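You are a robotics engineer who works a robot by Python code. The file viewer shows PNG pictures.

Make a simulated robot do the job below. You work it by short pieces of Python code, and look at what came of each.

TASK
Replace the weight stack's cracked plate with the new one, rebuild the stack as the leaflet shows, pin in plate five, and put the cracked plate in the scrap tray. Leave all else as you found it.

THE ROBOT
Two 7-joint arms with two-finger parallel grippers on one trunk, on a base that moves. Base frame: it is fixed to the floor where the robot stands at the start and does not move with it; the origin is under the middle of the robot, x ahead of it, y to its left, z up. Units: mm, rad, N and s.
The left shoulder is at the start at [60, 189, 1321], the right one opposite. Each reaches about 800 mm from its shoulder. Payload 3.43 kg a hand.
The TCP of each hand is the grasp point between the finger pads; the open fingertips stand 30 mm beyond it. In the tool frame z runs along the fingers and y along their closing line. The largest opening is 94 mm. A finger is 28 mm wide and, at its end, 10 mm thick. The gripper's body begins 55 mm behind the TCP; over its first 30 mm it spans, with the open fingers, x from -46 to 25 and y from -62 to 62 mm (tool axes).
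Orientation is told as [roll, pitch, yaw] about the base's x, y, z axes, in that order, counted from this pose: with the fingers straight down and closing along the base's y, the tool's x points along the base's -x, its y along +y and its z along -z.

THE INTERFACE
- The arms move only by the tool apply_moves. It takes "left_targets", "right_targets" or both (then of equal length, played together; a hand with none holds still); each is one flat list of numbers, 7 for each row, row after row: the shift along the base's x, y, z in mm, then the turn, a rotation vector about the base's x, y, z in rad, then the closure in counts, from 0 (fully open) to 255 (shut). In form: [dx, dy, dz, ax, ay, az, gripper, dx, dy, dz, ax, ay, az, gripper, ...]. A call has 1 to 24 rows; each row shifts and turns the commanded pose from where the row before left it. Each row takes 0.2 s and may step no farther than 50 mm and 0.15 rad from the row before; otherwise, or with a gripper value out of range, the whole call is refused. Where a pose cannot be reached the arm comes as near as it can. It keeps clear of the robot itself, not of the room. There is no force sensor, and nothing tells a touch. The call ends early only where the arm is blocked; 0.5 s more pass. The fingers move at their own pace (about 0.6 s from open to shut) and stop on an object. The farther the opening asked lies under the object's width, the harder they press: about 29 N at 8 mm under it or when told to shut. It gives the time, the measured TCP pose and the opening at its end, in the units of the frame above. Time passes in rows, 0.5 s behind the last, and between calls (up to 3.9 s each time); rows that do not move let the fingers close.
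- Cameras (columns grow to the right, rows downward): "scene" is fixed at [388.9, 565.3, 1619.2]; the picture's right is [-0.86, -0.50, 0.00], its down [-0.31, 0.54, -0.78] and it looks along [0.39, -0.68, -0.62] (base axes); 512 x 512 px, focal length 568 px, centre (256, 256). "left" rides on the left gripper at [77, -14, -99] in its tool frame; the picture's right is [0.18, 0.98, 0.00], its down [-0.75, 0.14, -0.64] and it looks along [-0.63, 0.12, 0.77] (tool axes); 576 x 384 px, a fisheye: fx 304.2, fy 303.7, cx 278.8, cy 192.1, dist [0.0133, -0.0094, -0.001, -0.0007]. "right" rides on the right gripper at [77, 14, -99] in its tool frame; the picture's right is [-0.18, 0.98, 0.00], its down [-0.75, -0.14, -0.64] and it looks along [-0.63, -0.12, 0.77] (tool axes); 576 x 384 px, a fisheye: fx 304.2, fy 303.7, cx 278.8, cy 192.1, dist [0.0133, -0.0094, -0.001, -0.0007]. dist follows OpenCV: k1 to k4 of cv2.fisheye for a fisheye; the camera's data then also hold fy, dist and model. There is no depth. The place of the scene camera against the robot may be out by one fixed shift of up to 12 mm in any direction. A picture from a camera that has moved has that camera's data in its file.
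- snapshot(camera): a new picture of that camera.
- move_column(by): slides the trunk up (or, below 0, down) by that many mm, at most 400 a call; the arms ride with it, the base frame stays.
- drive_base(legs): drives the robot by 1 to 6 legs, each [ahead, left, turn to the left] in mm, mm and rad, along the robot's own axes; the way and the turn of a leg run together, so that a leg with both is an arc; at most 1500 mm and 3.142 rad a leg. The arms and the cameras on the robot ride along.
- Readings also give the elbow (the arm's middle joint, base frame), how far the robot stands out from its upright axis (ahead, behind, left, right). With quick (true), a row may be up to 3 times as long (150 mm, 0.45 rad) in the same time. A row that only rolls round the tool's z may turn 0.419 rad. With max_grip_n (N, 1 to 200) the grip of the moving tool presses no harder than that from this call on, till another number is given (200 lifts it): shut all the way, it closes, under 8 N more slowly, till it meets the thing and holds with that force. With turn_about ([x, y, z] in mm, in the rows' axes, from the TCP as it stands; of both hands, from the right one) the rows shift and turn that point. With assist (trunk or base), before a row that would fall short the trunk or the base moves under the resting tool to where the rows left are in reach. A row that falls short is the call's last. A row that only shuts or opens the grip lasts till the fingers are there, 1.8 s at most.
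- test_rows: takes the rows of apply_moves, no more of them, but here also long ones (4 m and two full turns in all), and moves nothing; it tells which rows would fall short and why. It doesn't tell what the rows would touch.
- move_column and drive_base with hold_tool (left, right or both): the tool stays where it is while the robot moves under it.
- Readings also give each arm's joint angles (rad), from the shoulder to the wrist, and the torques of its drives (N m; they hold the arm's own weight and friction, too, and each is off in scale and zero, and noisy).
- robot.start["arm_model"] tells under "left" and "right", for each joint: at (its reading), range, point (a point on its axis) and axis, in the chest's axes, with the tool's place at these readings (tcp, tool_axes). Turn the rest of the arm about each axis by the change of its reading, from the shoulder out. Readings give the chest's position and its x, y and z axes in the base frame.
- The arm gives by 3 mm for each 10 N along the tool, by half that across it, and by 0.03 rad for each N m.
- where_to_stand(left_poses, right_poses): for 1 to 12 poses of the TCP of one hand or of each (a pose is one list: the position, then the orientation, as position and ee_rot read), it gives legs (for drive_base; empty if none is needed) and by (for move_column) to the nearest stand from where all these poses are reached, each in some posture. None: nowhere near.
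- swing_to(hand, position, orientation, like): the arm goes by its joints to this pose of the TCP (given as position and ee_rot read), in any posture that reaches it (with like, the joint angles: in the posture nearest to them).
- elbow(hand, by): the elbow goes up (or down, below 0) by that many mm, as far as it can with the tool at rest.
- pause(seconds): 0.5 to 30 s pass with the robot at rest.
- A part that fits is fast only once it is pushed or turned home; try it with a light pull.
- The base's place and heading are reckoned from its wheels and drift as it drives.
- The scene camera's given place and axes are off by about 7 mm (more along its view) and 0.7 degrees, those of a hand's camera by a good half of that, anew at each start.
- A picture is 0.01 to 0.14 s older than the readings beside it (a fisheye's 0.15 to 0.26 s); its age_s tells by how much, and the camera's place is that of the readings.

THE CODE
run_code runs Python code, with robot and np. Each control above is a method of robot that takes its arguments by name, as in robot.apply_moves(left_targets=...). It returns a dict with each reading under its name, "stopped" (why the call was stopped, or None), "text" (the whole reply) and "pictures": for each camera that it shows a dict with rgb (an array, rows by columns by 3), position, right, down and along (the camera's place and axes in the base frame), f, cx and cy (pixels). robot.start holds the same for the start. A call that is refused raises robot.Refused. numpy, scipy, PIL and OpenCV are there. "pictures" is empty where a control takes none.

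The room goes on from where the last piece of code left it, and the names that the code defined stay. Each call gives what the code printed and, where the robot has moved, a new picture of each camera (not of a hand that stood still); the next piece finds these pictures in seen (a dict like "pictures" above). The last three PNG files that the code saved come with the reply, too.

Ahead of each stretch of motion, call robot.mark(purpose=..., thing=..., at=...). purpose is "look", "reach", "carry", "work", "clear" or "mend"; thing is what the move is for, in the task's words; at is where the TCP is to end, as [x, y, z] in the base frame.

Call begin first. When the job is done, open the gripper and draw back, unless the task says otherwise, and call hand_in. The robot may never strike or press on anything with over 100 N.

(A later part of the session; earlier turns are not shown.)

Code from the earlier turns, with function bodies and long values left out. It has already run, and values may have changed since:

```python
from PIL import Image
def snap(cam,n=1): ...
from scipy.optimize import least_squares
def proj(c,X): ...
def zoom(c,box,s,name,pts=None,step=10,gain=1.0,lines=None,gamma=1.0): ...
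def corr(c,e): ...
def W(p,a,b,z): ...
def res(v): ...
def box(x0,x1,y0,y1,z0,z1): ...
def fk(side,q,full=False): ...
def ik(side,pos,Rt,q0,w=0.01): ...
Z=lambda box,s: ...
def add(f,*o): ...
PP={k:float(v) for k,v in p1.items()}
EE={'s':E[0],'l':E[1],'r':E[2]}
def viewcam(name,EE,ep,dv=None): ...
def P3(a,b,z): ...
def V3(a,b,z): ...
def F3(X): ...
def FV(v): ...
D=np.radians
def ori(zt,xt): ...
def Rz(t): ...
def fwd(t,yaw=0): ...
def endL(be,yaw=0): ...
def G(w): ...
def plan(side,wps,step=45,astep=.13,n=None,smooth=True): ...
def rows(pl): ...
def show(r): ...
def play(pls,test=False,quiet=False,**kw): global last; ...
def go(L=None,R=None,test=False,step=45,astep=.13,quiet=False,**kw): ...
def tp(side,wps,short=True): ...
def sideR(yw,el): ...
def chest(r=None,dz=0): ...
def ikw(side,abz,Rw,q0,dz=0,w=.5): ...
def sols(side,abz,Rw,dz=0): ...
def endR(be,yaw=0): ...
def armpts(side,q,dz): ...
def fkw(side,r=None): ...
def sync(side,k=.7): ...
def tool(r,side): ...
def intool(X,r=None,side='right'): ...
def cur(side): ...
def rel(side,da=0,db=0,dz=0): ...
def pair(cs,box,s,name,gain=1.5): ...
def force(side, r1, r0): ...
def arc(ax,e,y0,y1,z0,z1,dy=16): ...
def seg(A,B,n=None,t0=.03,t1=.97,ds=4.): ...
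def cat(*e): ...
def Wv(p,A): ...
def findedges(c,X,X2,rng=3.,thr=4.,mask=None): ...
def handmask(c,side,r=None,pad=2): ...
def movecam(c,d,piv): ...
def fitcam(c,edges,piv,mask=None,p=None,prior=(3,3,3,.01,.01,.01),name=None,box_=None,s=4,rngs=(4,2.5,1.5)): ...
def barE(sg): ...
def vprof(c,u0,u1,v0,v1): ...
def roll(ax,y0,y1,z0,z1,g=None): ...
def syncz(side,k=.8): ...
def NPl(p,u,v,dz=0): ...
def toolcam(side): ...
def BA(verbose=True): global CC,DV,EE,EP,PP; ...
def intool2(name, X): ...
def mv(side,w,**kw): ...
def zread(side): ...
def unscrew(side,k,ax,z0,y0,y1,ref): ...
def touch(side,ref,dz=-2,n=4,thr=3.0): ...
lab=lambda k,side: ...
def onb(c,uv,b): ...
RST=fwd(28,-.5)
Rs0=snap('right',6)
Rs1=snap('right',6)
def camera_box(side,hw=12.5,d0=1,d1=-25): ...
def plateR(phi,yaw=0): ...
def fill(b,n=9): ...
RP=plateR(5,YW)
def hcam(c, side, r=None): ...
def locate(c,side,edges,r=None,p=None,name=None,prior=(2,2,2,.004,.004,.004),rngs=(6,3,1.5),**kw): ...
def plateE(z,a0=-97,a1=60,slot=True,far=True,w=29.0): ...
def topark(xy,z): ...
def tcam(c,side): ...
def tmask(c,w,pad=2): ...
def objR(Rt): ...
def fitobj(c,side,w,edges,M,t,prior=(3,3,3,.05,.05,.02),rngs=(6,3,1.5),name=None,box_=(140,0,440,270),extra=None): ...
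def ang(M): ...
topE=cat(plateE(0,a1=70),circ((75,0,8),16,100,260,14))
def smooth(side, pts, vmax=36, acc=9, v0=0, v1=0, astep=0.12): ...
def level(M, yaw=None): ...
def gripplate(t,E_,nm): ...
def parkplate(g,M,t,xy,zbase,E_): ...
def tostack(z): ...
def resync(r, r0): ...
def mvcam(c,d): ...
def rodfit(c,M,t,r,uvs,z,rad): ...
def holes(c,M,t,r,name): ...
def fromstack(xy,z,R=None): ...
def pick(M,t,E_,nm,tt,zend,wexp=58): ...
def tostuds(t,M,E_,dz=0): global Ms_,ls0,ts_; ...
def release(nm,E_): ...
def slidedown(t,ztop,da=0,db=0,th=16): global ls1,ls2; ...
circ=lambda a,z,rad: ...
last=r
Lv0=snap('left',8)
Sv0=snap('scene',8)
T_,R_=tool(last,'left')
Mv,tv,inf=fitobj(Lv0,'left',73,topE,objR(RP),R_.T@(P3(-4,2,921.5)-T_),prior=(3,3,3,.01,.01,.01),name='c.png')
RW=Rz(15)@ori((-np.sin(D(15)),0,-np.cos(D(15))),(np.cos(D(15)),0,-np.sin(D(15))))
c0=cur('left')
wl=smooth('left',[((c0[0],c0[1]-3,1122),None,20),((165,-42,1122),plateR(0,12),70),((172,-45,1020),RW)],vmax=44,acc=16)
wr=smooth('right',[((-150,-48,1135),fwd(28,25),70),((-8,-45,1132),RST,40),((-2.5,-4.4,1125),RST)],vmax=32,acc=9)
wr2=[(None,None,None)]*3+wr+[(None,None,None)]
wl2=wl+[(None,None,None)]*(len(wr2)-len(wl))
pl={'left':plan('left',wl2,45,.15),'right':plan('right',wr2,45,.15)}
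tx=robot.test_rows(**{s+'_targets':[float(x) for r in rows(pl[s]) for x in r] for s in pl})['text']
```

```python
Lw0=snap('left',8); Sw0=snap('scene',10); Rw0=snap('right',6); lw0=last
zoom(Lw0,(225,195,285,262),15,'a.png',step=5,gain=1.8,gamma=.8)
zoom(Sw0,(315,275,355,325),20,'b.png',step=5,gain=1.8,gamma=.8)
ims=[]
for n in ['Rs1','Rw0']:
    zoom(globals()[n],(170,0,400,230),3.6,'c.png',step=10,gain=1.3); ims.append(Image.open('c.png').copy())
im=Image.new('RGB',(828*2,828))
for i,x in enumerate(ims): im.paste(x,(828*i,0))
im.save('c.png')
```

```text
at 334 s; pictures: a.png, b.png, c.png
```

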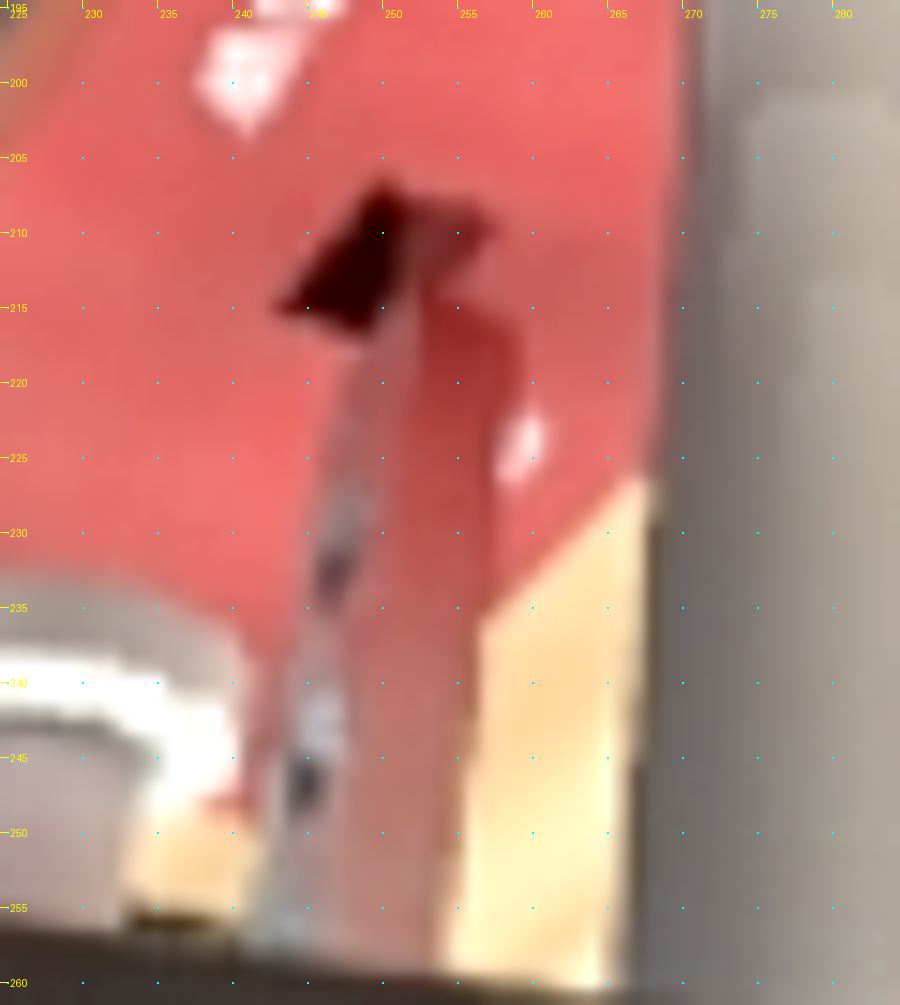

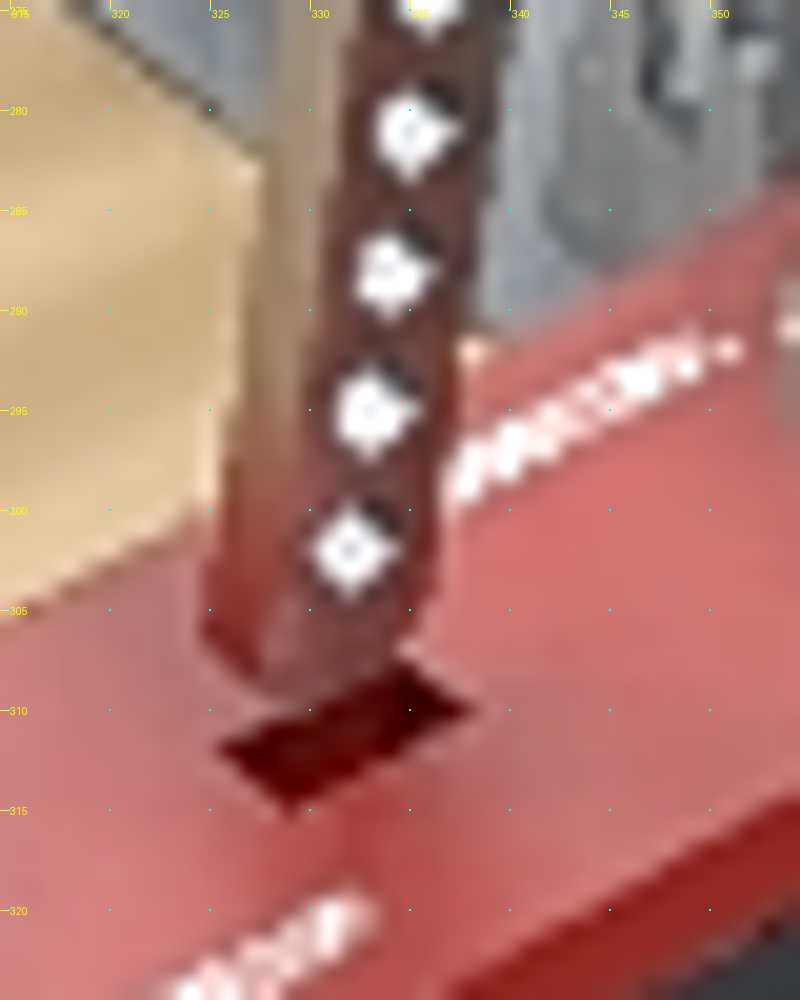

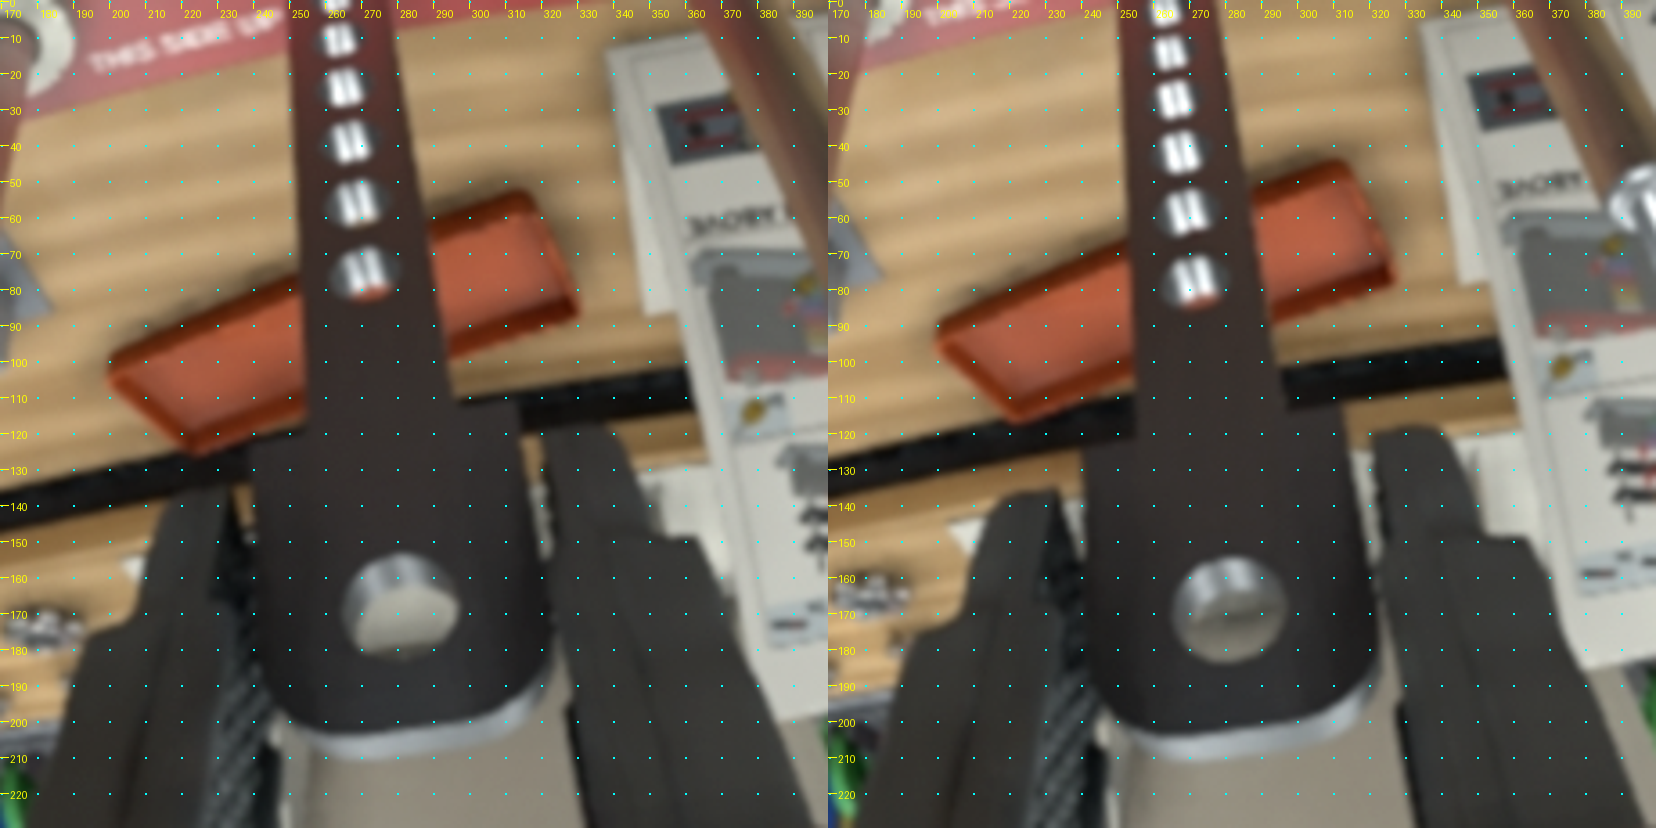

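```python
zt=920.5
tE=cat(seg((-97,-29,zt),(97,-29,zt)),seg((-97,-29,zt-16),(97,-29,zt-16)),seg((40,29,zt),(97,29,zt),n=8),seg((-97,29,zt),(-50,29,zt),n=6),seg((100,-27,zt),(100,27,zt),n=10),seg((100,-27,zt-16),(100,27,zt-16),n=10),seg((-100,-27,zt),(-100,-17,zt),n=3),
       seg((-11,-5,zt),(11,-5,zt),n=6,t0=.15,t1=.85),seg((11,-5,zt),(11,5,zt),n=3,t0=.25,t1=.75))
T_,R_,inf,cL=locate(Lw0,'left',tE,r=lw0,prior=(4,4,3,.003,.003,.003),rngs=(8,4,1.5)); print(F3(T_)-F3(lw0['left_position']),inf)
zoom(cL,(190,120,340,265),7,'a.png',pts=Wv(PP,tE[0]),step=0,gain=1.4)
cS0=corr(Sw0,EE['s'])
d,cS,inf=fitcam(cS0,tE,W(PP,0,0,zt),prior=np.array((2,2,1,.0005,.0005,.0005)),rngs=(2,1.5)); print(FV(d[:3]),inf)
zoom(cS,(290,280,390,345),10,'b.png',pts=Wv(PP,tE[0]),step=0,gain=1.4)
```

```text
[ 4.09 -2.25  0.53] (117, 0.15)
[ 0.51 -0.18 -0.14] (119, 0.09)
at 334 s; pictures: a.png, b.png
```

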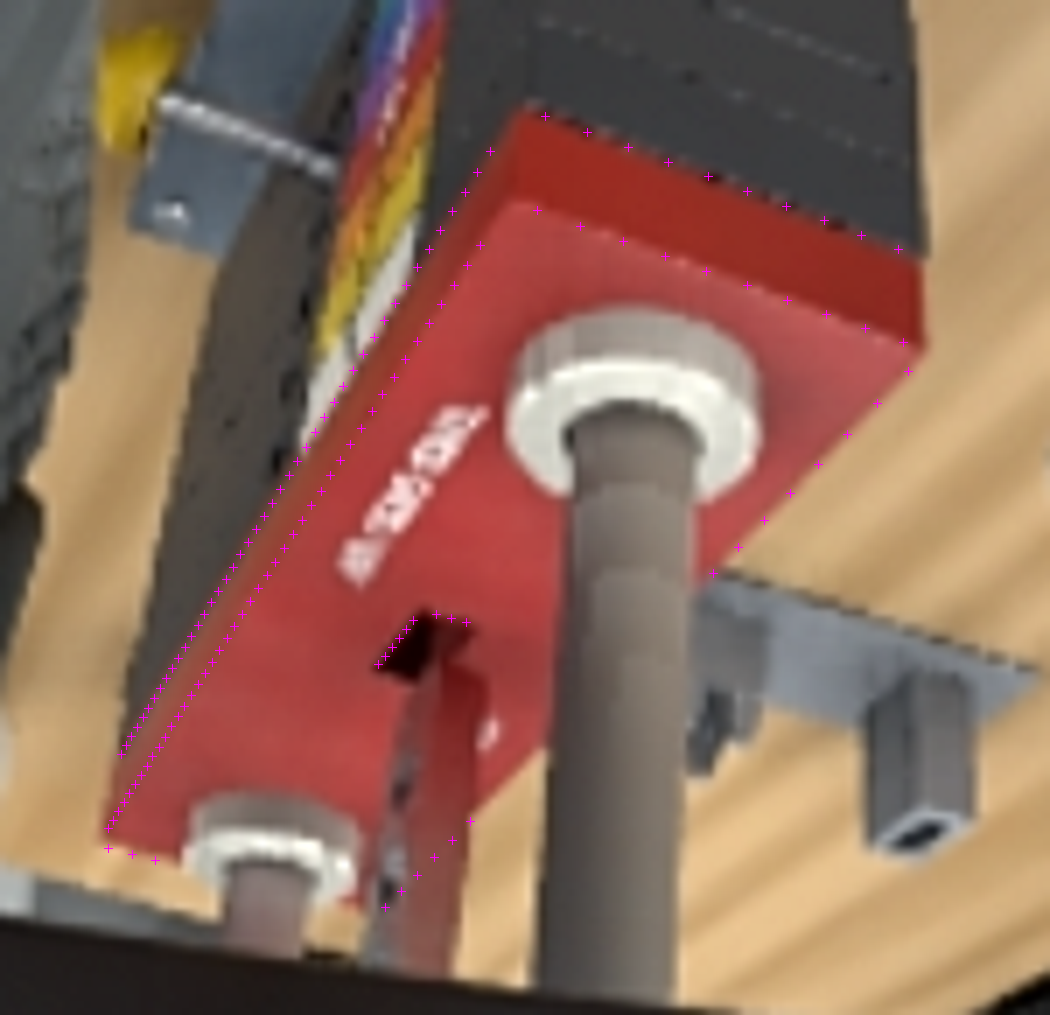

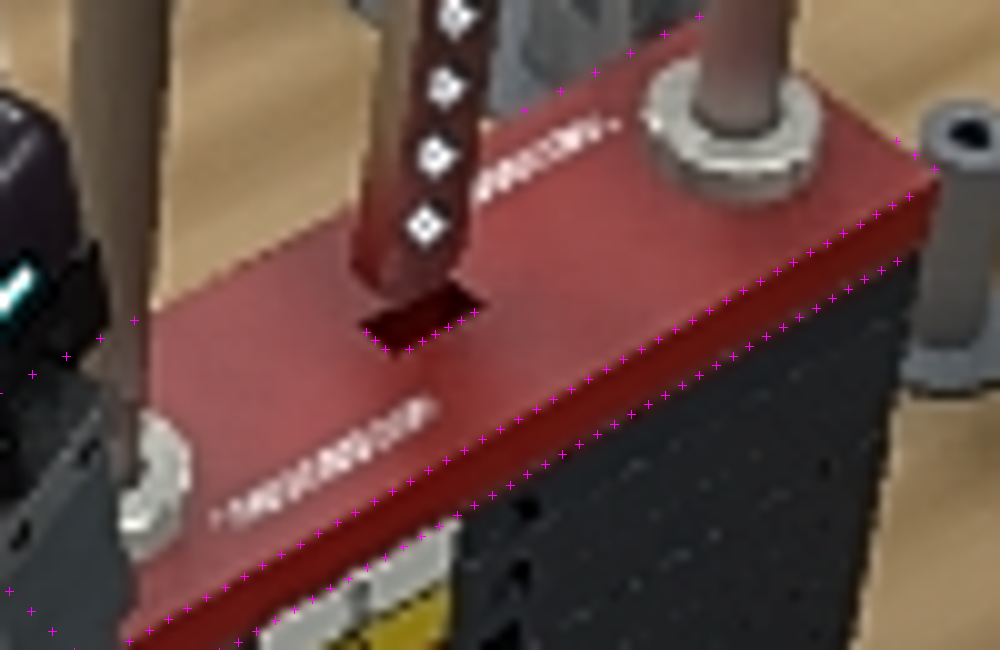

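```python
def stemP(p,sa,sb,z):
    z=np.atleast_1d(z).astype(float); h=z-zt
    return Wv(PP,np.c_[p[0]+p[2]*h+sa*p[4],p[1]+p[3]*h+sb*p[5],z])
def fitstem(cS,cL,p0,zlo,name=('a.png','b.png'),rngs=(2.5,1.5,1.2),zhiS=1060,zhiL=975):
    p=np.array(p0,float); views=[(cS,np.arange(zlo,zhiS,3.)),(cL,np.arange(zlo,zhiL,1.5))]
    for rng in rngs:
        obs=[]
        for c,zs in views:
            if len(zs)==0: continue
            for sa,sb in((1,1),(1,-1),(-1,-1)):
                q,n,ok=findedges(c,stemP(p,sa,sb,zs),stemP(p,sa,sb,zs+1),rng); obs.append((c,sa,sb,zs[ok],q[ok],n[ok]))
        f=lambda p:np.r_[np.concatenate([((proj(c,stemP(p,sa,sb,z))-q)*n).sum(1)/.3 for c,sa,sb,z,q,n in obs if len(z)]),(p[4]-p0[4])/.3,(p[5]-p0[5])/.3,(p[2]-p0[2])/.01,(p[3]-p0[3])/.02]
        so=least_squares(f,p,loss='cauchy',x_scale=[1,1,.01,.01,1,1]); p=so.x
    L=[stemP(p,sa,sb,np.linspace(zlo-6,1080,30)) for sa,sb in((1,1),(1,-1),(-1,-1))]+[Wv(PP,np.array([(11,5,zt),(11,-5,zt),(-11,-5,zt),(-11,5,zt),(11,5,zt)]))]
    zoom(cL,(225,195,285,262),13,name[0],step=0,gain=1.8,gamma=.8,lines=L); zoom(cS,(310,230,365,325),10,name[1],step=0,gain=1.8,gamma=.8,lines=L)
    return p,[len(o[3]) for o in obs],np.median(abs(so.fun))*.3
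ps,n_,e_=fitstem(cS,cL,[1,4,0,-.02,10,4],936); print(ps,n_,e_)
```

```text
[ 1.68  3.76  0.03 -0.06  9.68  4.03] [39, 36, 42, 24, 12, 20] 0.15113861202717718
at 334 s; pictures: a.png, b.png
```

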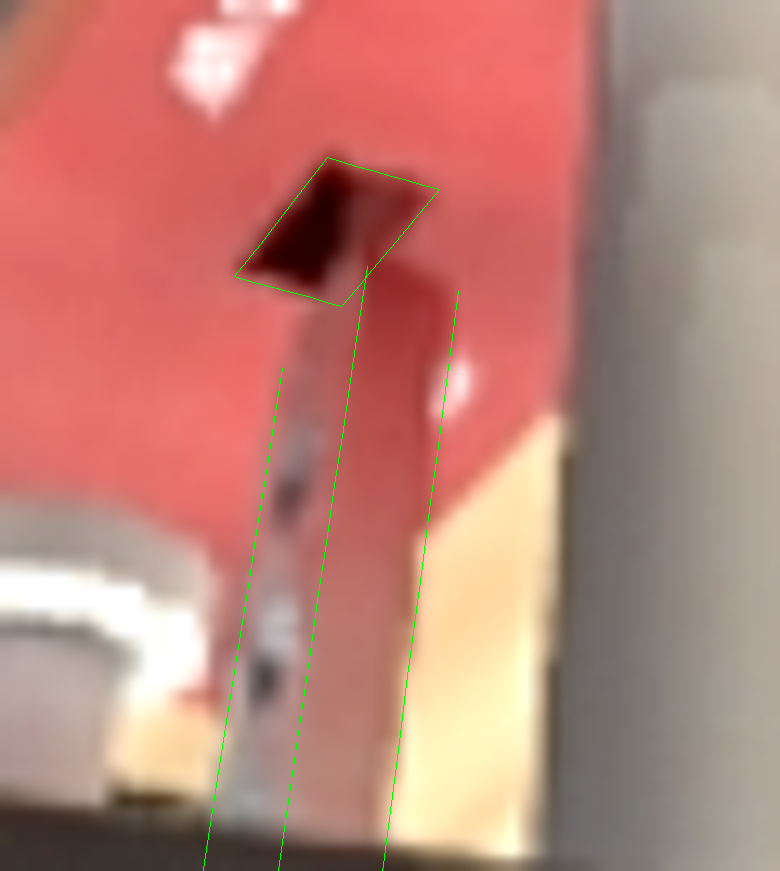

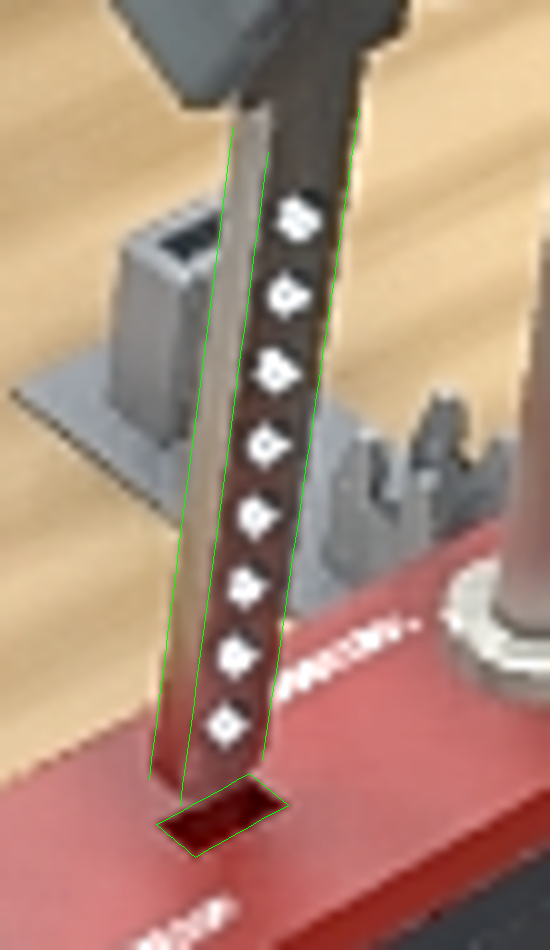

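```python
def fitstem3(cS,cL,cR,p0,zlo,ztop,rngs=(2.5,1.5,1.2),zhiL=975,name=None,sig=(.01,.01)):
    p=np.array(p0,float)
    views=[(cS,np.arange(zlo,ztop,3.),((1,1),(1,-1),(-1,-1))),(cL,np.arange(zlo,min(zhiL,ztop),1.5),((1,1),(1,-1),(-1,-1)))]
    for rng in rngs:
        obs=[]
        for c,zs,es in views:
            if len(zs)==0: continue
            for sa,sb in es:
                q,n,ok=findedges(c,stemP(p,sa,sb,zs),stemP(p,sa,sb,zs+1),rng); obs.append((c,sa,sb,zs[ok],q[ok],n[ok]))
        f=lambda p:np.r_[np.concatenate([((proj(c,stemP(p,sa,sb,z))-q)*n).sum(1)/.3 for c,sa,sb,z,q,n in obs if len(z)])]
        g=lambda p:np.r_[np.sign(f(p))*np.sqrt(np.log1p(f(p)**2)),(p[4]-p0[4])/.2,(p[5]-p0[5])/.2,(p[2]-p0[2])/sig[0],(p[3]-p0[3])/sig[1]]
        so=least_squares(g,p,x_scale=[1,1,.01,.01,1,1]); p=so.x
    if name:
        L=[stemP(p,sa,sb,np.linspace(max(zlo-10,zt),1080,30)) for sa,sb in((1,1),(1,-1),(-1,-1))]+[Wv(PP,np.array([(11,5,zt),(11,-5,zt),(-11,-5,zt),(-11,5,zt),(11,5,zt)]))]
        zoom(cL,(225,195,285,262),13,name[0],step=0,gain=1.8,gamma=.8,lines=L); zoom(cS,(310,230,365,325),10,name[1],step=0,gain=1.8,gamma=.8,lines=L)
    return p
np.set_printoptions(precision=3,suppress=True)
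for zlo in(938,942):
  for sg in((.001,.03),(.01,.03)):
    print(zlo,sg,fitstem3(cS,cL,None,[1,3.5,0,-.03,10,4],zlo,1062,sig=sg))
# in-hand pose from the shank's two edges and its holes
def holecent(c,guess):
    im=c['rgb'].astype(float).mean(2); out=[]
    for u,v in guess:
        for it in range(3):
            u0,v0=int(round(u)),int(round(v)); w=np.clip(im[max(v0-6,0):v0+7,u0-8:u0+9]-130,0,None); yy,xx=np.mgrid[max(v0-6,0):v0+7,u0-8:u0+9]
            u,v=(w*xx).sum()/w.sum(),(w*yy).sum()/w.sum()
        out.append((u,v))
    return np.array(out)
g1=holecent(Rs1,[(264,11),(265,24),(267,39),(269,56),(271,75)]); g2=holecent(Rw0,[(265,14),(266,27),(267,42),(269,58),(271,77)]); print(g1,g2-g1)
eS=cat(seg((10,-4,-5),(10,-4,-100)),seg((-10,-4,-5),(-10,-4,-100)),seg((20,-4,3),(20,-4,25)),seg((-20,-4,3),(-20,-4,25)),seg((11,-4,0),(19,-4,0)),seg((-11,-4,0),(-19,-4,0)))
for c_ in(Rs0,Rs1,Rw0):
    Mq,tq,inf=fitobj(c_,'right',39.5,eS,objR(RST),RST.T@V3(0,6,-38.5),prior=(2,2,2,.03,.03,.03),rngs=(4,2,1.5),name='c.png'); print(FV(RST@tq),FV(RST@Mq[:,2]),FV(RST@Mq[:,0]),inf)
```

```text
938 (0.001, 0.03) [ 3.186  2.513  0.    -0.031  9.761  4.025]
938 (0.01, 0.03) [ 2.683  2.946  0.011 -0.041  9.744  4.023]
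942 (0.001, 0.03) [ 3.361  2.166  0.    -0.028  9.726  4.11 ]
942 (0.01, 0.03) [ 3.35   2.179  0.    -0.028  9.726  4.108]
[[263.775  10.918]
 [265.149  24.503]
 [267.157  39.899]
 [268.969  56.638]
 [271.025  75.951]] [[0.719 3.43 ]
 [0.679 2.941]
 [0.411 2.435]
 [0.342 2.415]
 [0.568 1.745]]
[ -0.304   6.482 -37.822] [-0.015 -0.003  1.   ] [1.    0.002 0.015] (9, 0.23)
[ -0.278   8.463 -40.345] [-0.002 -0.017  1.   ] [1.    0.004 0.002] (50, 0.1)
[ -0.357   9.283 -38.641] [-0.    -0.047  0.999] [1.    0.006 0.001] (50, 0.1)
at 334 s; pictures: c.png
```

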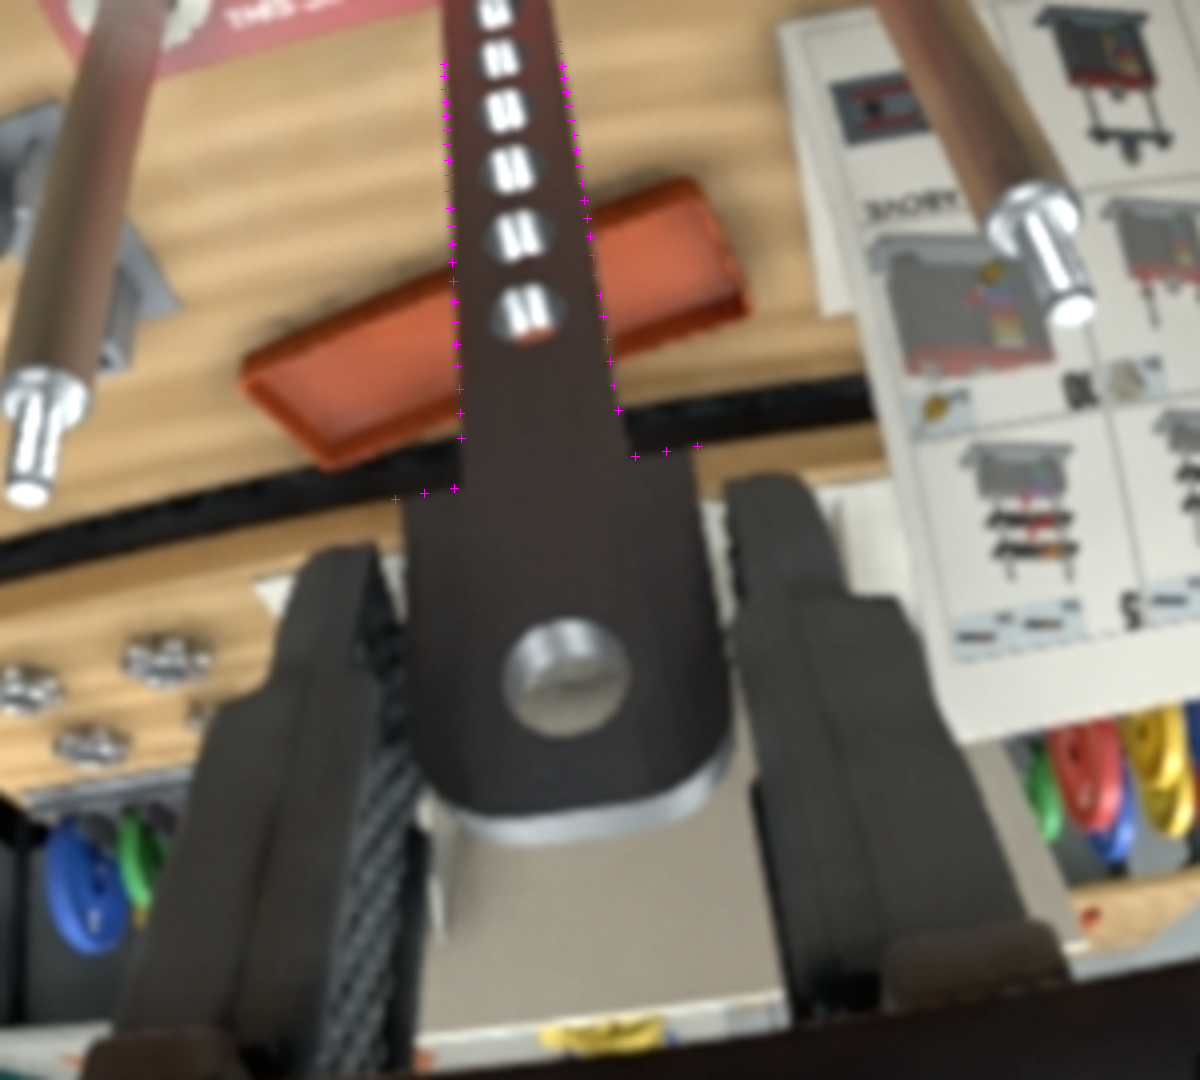

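```python
RS2=fwd(26.4,-.5)
go(R=[(rel('right',-3.1,3.4,-4),RS2,None,4),(None,None,None),(None,None,None)],quiet=True); print(F3(last['right_position']),cur('right'))
def look2():
    global cS,cL
    L_=snap('left',8); S_=snap('scene',10)
    cL=dict(cL); cL['rgb']=L_['rgb']; d,cL,inf=fitcam(cL,tE,W(PP,0,0,zt),handmask(hcam(L_,'left'),'left',last),prior=np.array((1,1,1,.001,.001,.001)),rngs=(2.5,1.5))
    cS=dict(cS); cS['rgb']=S_['rgb']
look2(); lw1=last
for zlo in(934,938): print(fitstem3(cS,cL,None,[0,0,0,0,9.8,4],zlo,1058,sig=(.002,.03),name=('a.png','b.png')))
```

```text
[  -5.352   -2.455 1118.3  ] [  -5.6   -1.  1121. ]
[-1.896  1.135  0.001  0.003  9.761  4.048]
[-1.793  1.01   0.     0.003  9.761  4.03 ]
at 335 s; pictures: scene, right, a.png, b.png
```

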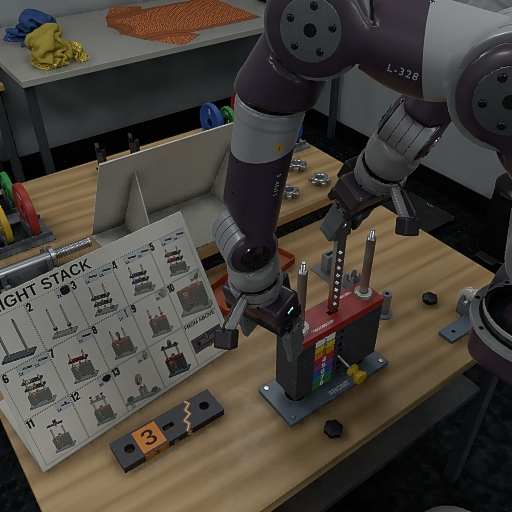

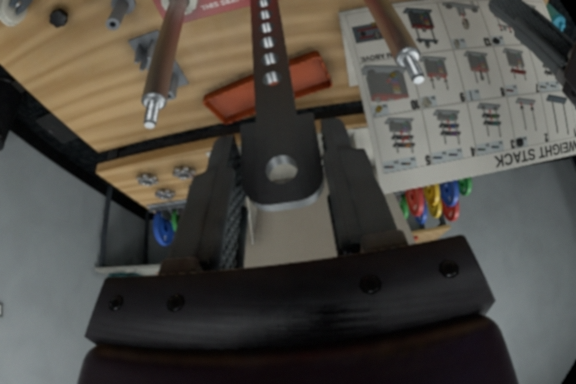

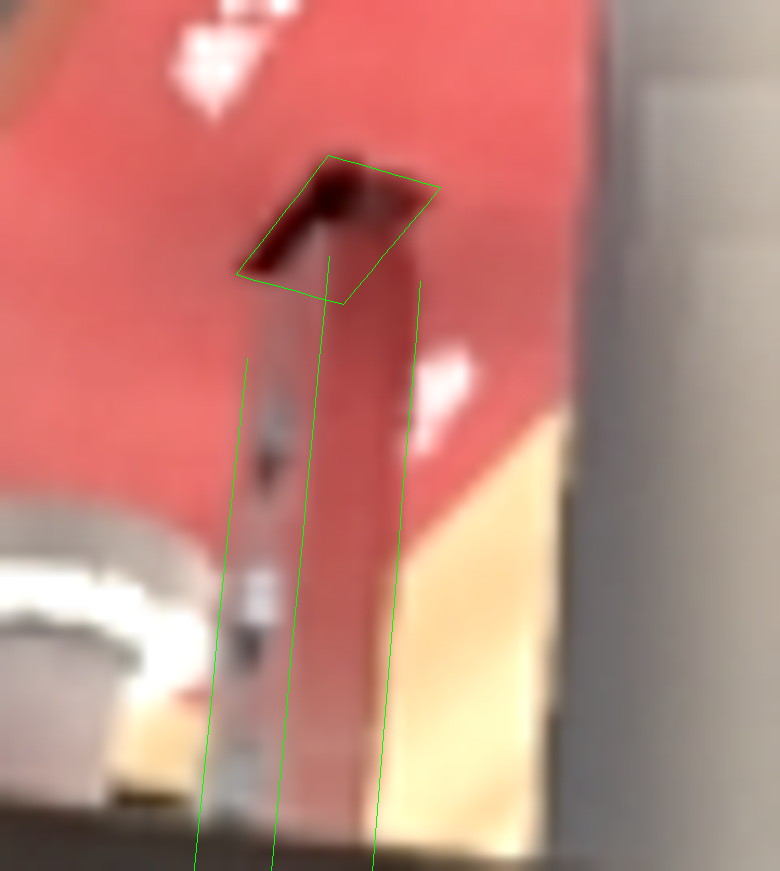

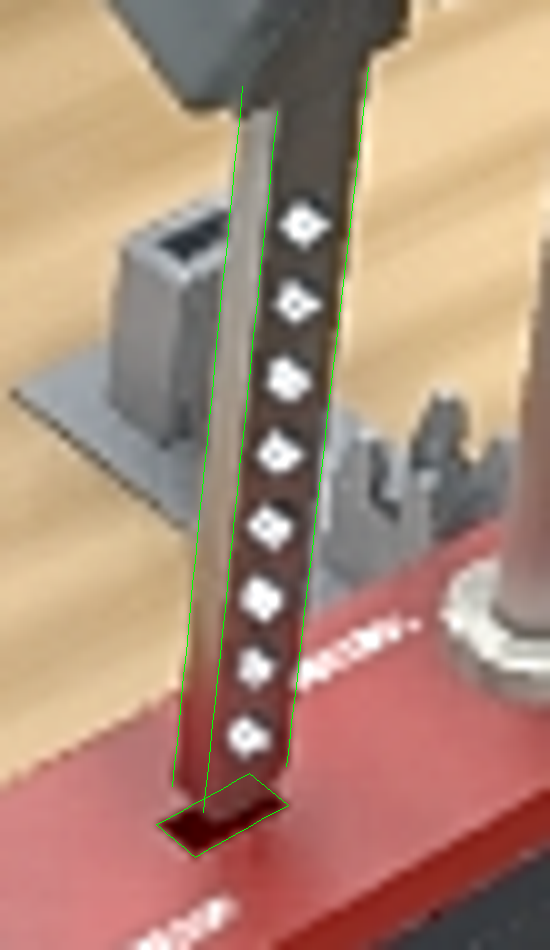

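```python
go(R=[(rel('right',1.0,-.6,-2),None,None,4),(rel('right',1.0,-.6,-13),None,None,4),(None,None,None)],quiet=True); print(F3(last['right_position']),cur('right'),force('right',last,lw1))
look2(); lw2=last
print(fitstem3(cS,cL,None,[0,0,0,0,9.8,4],926,1045,sig=(.002,.03),name=('a.png','b.png')))
```

```text
[  -4.712   -3.723 1107.7  ] [  -4.6   -1.6 1108. ] [ 1.4  2.4 -1.9]
[-0.642  0.095  0.001 -0.003  9.663  4.064]
at 337 s; pictures: scene, right, a.png, b.png
```

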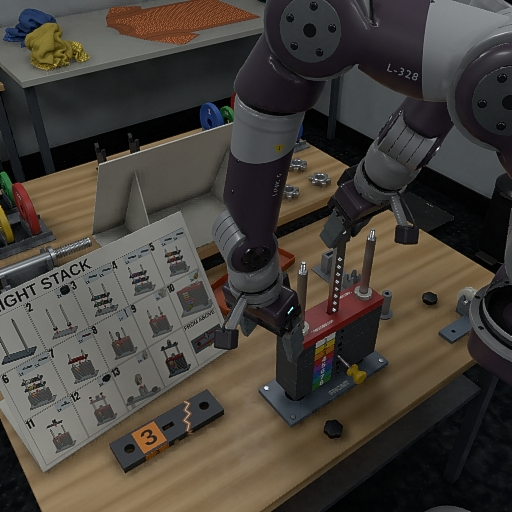

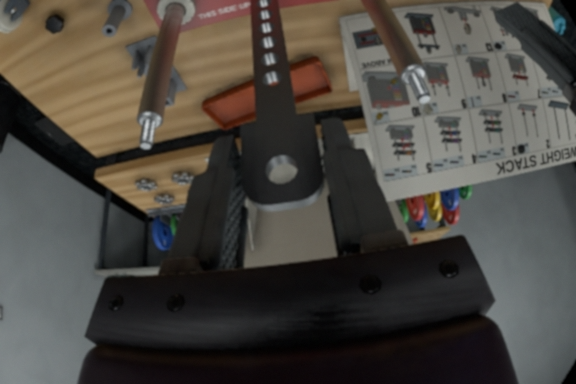

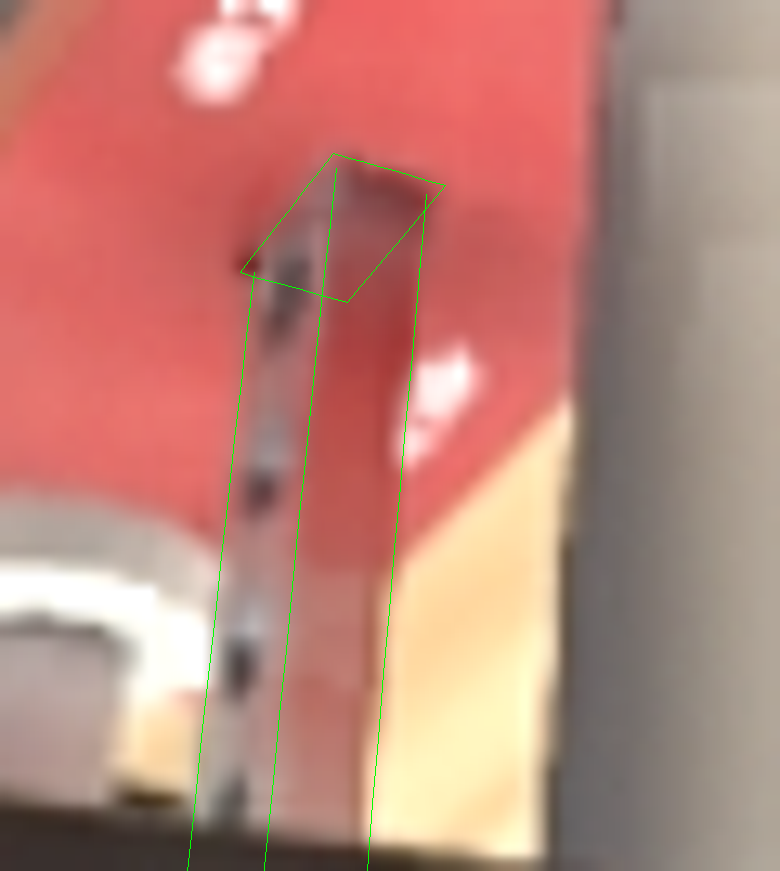

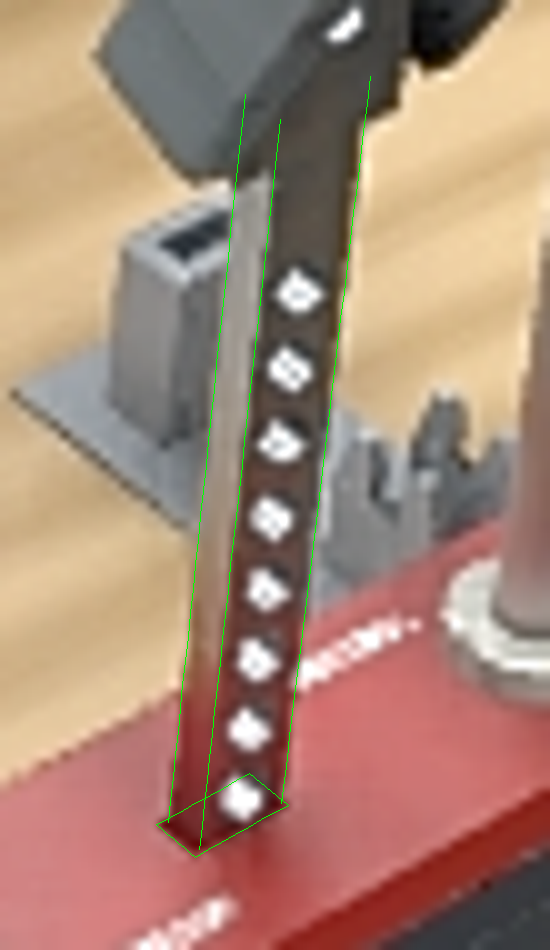

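```python
ref=last
for z in(1084,1060,1030,1000,972):
    go(R=[((-4.2,-1.6,z),None,None,10)],quiet=True); F=force('right',last,ref); print(z,F3(last['right_position']),F,last['right_grip_width'])
    if F[2]>7 or last['stopped']: break
    ref=last if F[2]<3 else ref
c=snap('right',4); zoom(c,(170,0,400,230),3.6,'c.png',step=10,gain=1.3)
```

```text
1084 [  -3.768   -2.83  1084.   ] [2.7 0.5 0.1] 39.9
1060 [  -3.656   -3.317 1058.8  ] [ 0.1  1.7 -1.8] 39.9
1030 [  -3.565   -2.373 1030.7  ] [ 0.7  0.1 -1.2] 39.9
1000 [ -4.52   -2.058 998.9  ] [1.2 0.8 0.6] 39.9
972 [ -3.849  -3.012 973.3  ] [1.5 0.8 0. ] 39.9
at 342 s; pictures: scene, right, c.png
```

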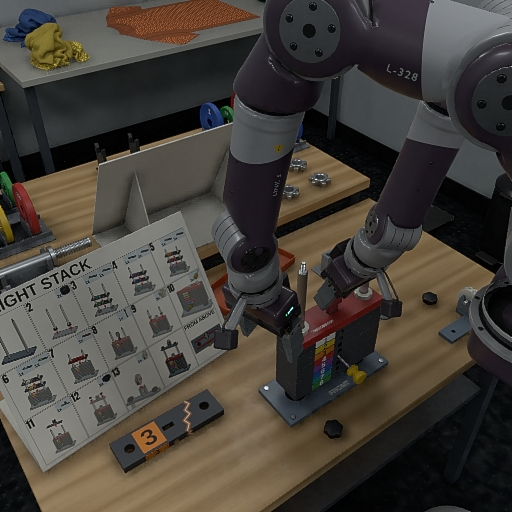

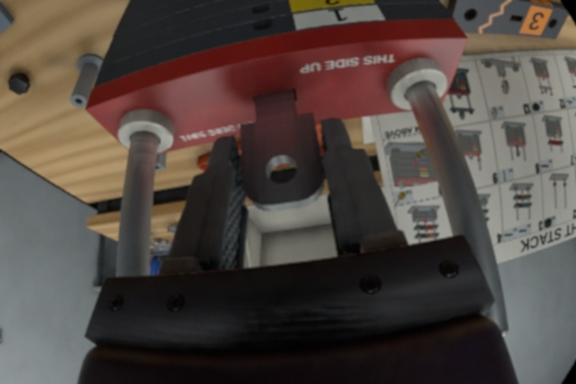

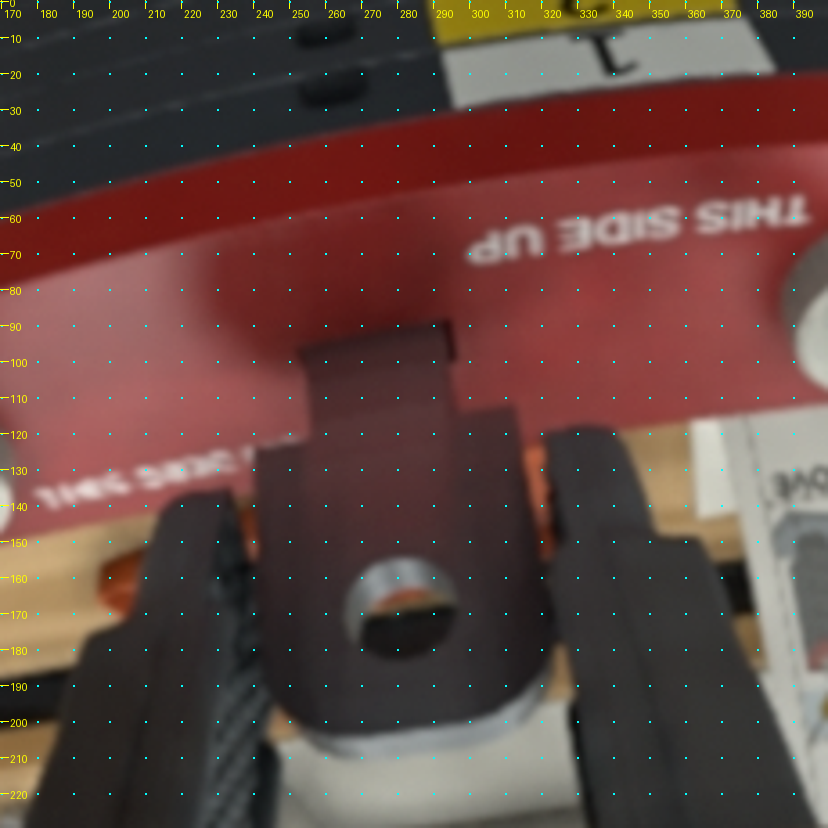

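```python
ref=last
go(R=[((-3.8,-1.6,962),None,None,7),((-3.8,-1.6,957),None,None,3),(None,None,None)],quiet=True); print(F3(last['right_position']),force('right',last,ref))
Rs5=snap('right',4); rs5=last
ims=[]
for n in ['Rs0','Rs5']:
    zoom(globals()[n],(170,0,400,230),3.6,'c.png',step=10,gain=1.5); ims.append(Image.open('c.png').copy())
im=Image.new('RGB',(828*2,828))
for i,x in enumerate(ims): im.paste(x,(828*i,0))
im.save('c.png')
ims=[]
for n in ['Rp0','Rp1','Rp3']:
    zoom(globals()[n],(170,0,400,260),2.6,'a.png',step=0,gain=1.3); ims.append(Image.open('a.png').copy())
im=Image.new('RGB',(598*3,676))
for i,x in enumerate(ims): im.paste(x,(598*i,0))
im.save('a.png')
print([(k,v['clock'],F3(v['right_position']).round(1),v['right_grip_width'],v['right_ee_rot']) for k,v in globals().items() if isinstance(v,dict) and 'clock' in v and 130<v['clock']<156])
```

```text
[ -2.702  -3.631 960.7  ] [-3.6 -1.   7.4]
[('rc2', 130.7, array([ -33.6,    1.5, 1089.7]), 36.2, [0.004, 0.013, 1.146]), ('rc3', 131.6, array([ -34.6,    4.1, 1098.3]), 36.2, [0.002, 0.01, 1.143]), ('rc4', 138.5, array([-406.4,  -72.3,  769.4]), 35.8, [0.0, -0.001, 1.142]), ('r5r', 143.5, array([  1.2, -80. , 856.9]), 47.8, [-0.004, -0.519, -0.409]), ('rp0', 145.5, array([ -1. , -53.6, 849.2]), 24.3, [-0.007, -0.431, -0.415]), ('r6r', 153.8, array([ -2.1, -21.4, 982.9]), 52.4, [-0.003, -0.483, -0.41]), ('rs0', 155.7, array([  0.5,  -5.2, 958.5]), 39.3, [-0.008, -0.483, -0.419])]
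at 343 s; pictures: scene, right, c.png, a.png
```

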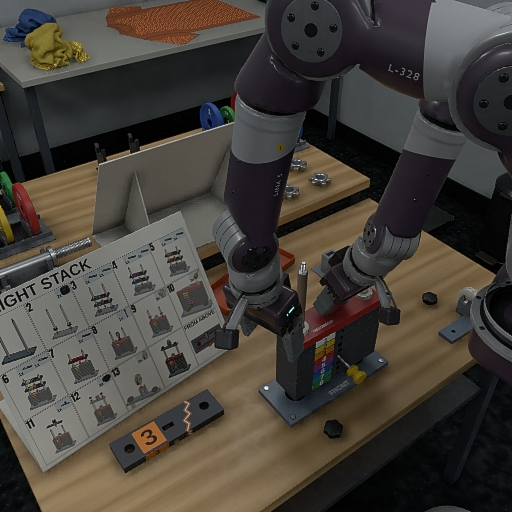

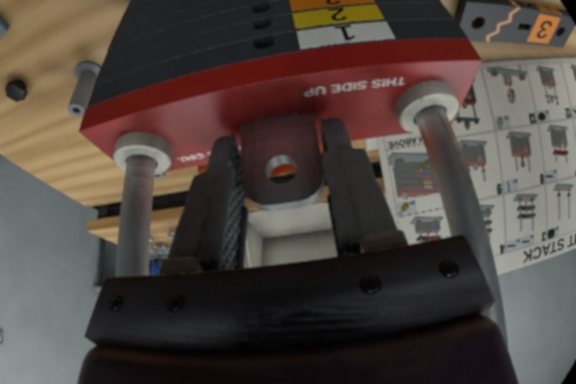

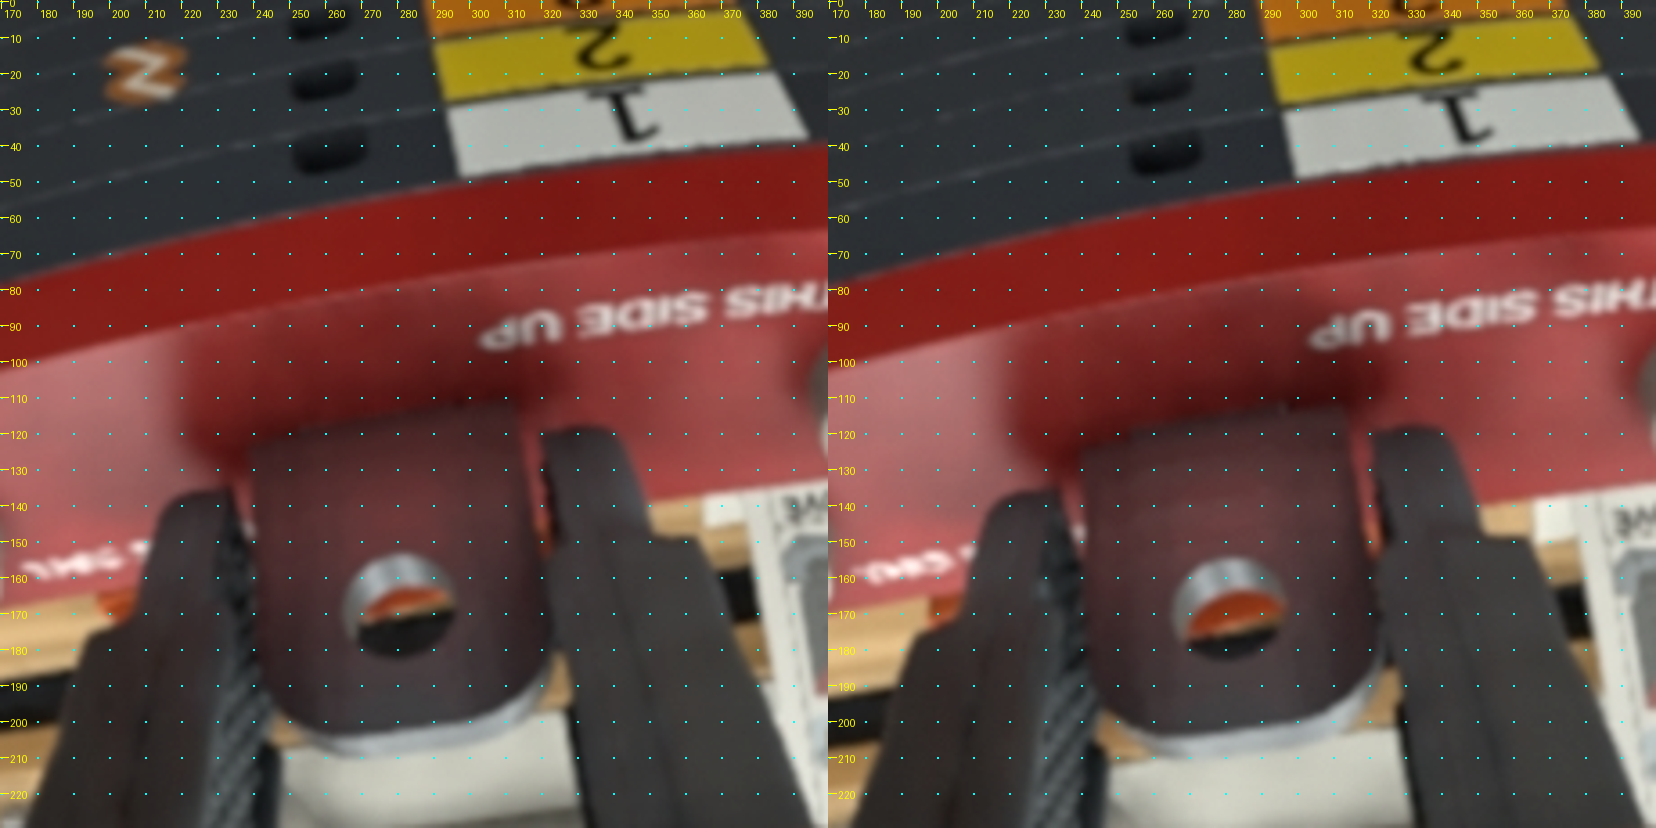

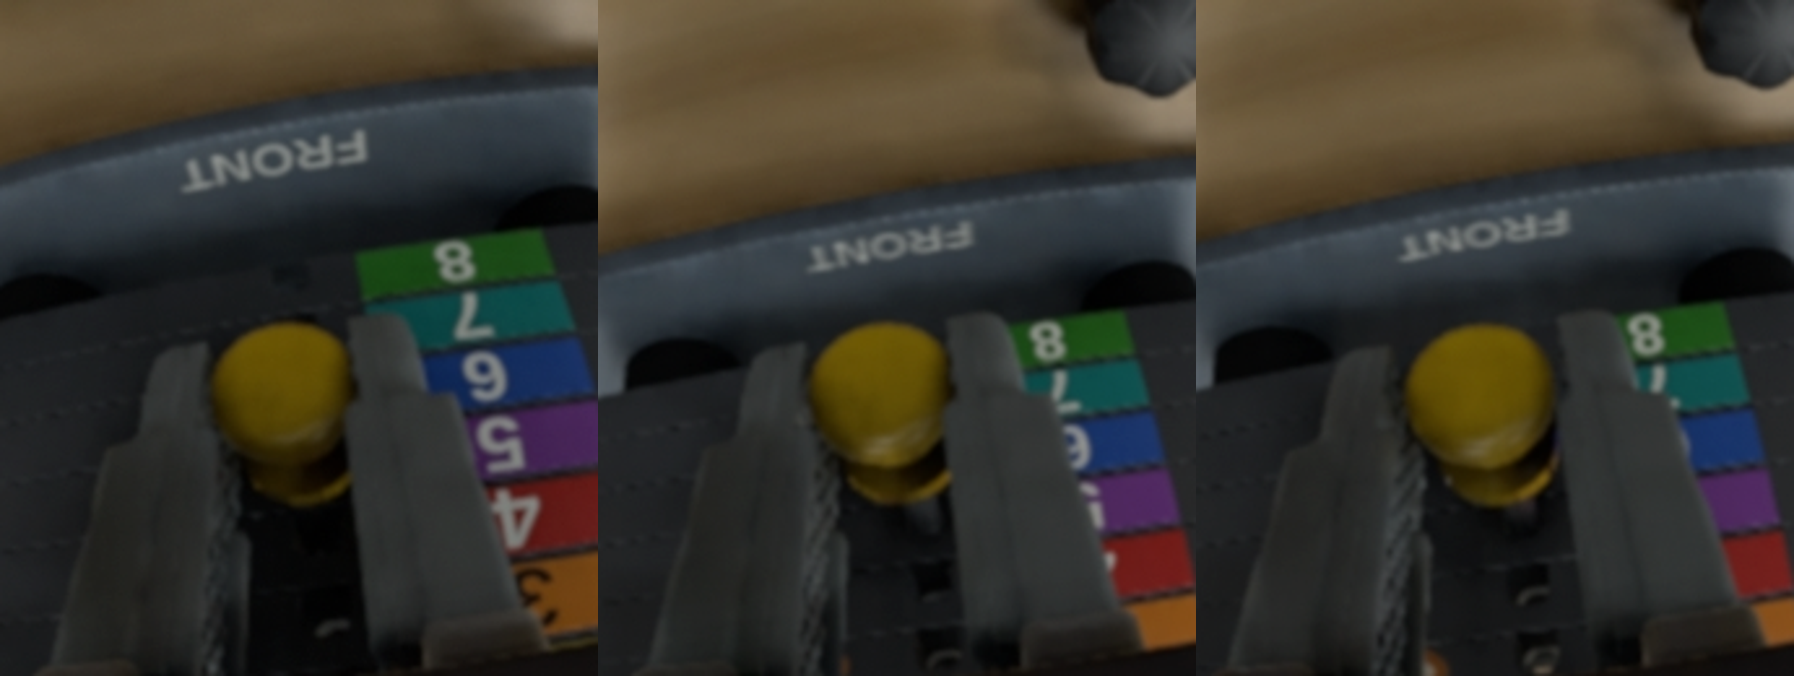

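```python
robot.mark(purpose="clear",thing="stem",at=list(P3(-3.5,-70,975)))
go(R=[(rel('right',0,0,1.5),None,G(50))],quiet=True)
robot.mark(purpose="reach",thing="pin",at=list(P3(-3.3,-86.3,845)))
w=smooth('right',[((-3.6,-22,982),None,14),((-3.4,-84,968),fwd(28,-.3),40),((-3.3,-86.3,862),fwd(29,-.3))],vmax=32,acc=10)
w=[(x[0],x[1],G(50) if i<5 else G(42),50) for i,x in enumerate(w)]+[(None,None,None)]
go(R=w,test=True,astep=.15); print(np.round([x[0] for x in w[:-1]]))
```

```text
right 11 every row is in reach
[[ -4.  -5. 962.]
 [ -4. -15. 973.]
 [ -4. -37. 979.]
 [ -3. -66. 970.]
 [ -3. -84. 946.]
 [ -3. -85. 916.]
 [ -3. -86. 893.]
 [ -3. -86. 876.]
 [ -3. -86. 866.]
 [ -3. -86. 862.]]
at 344 s; pictures: scene, right
```

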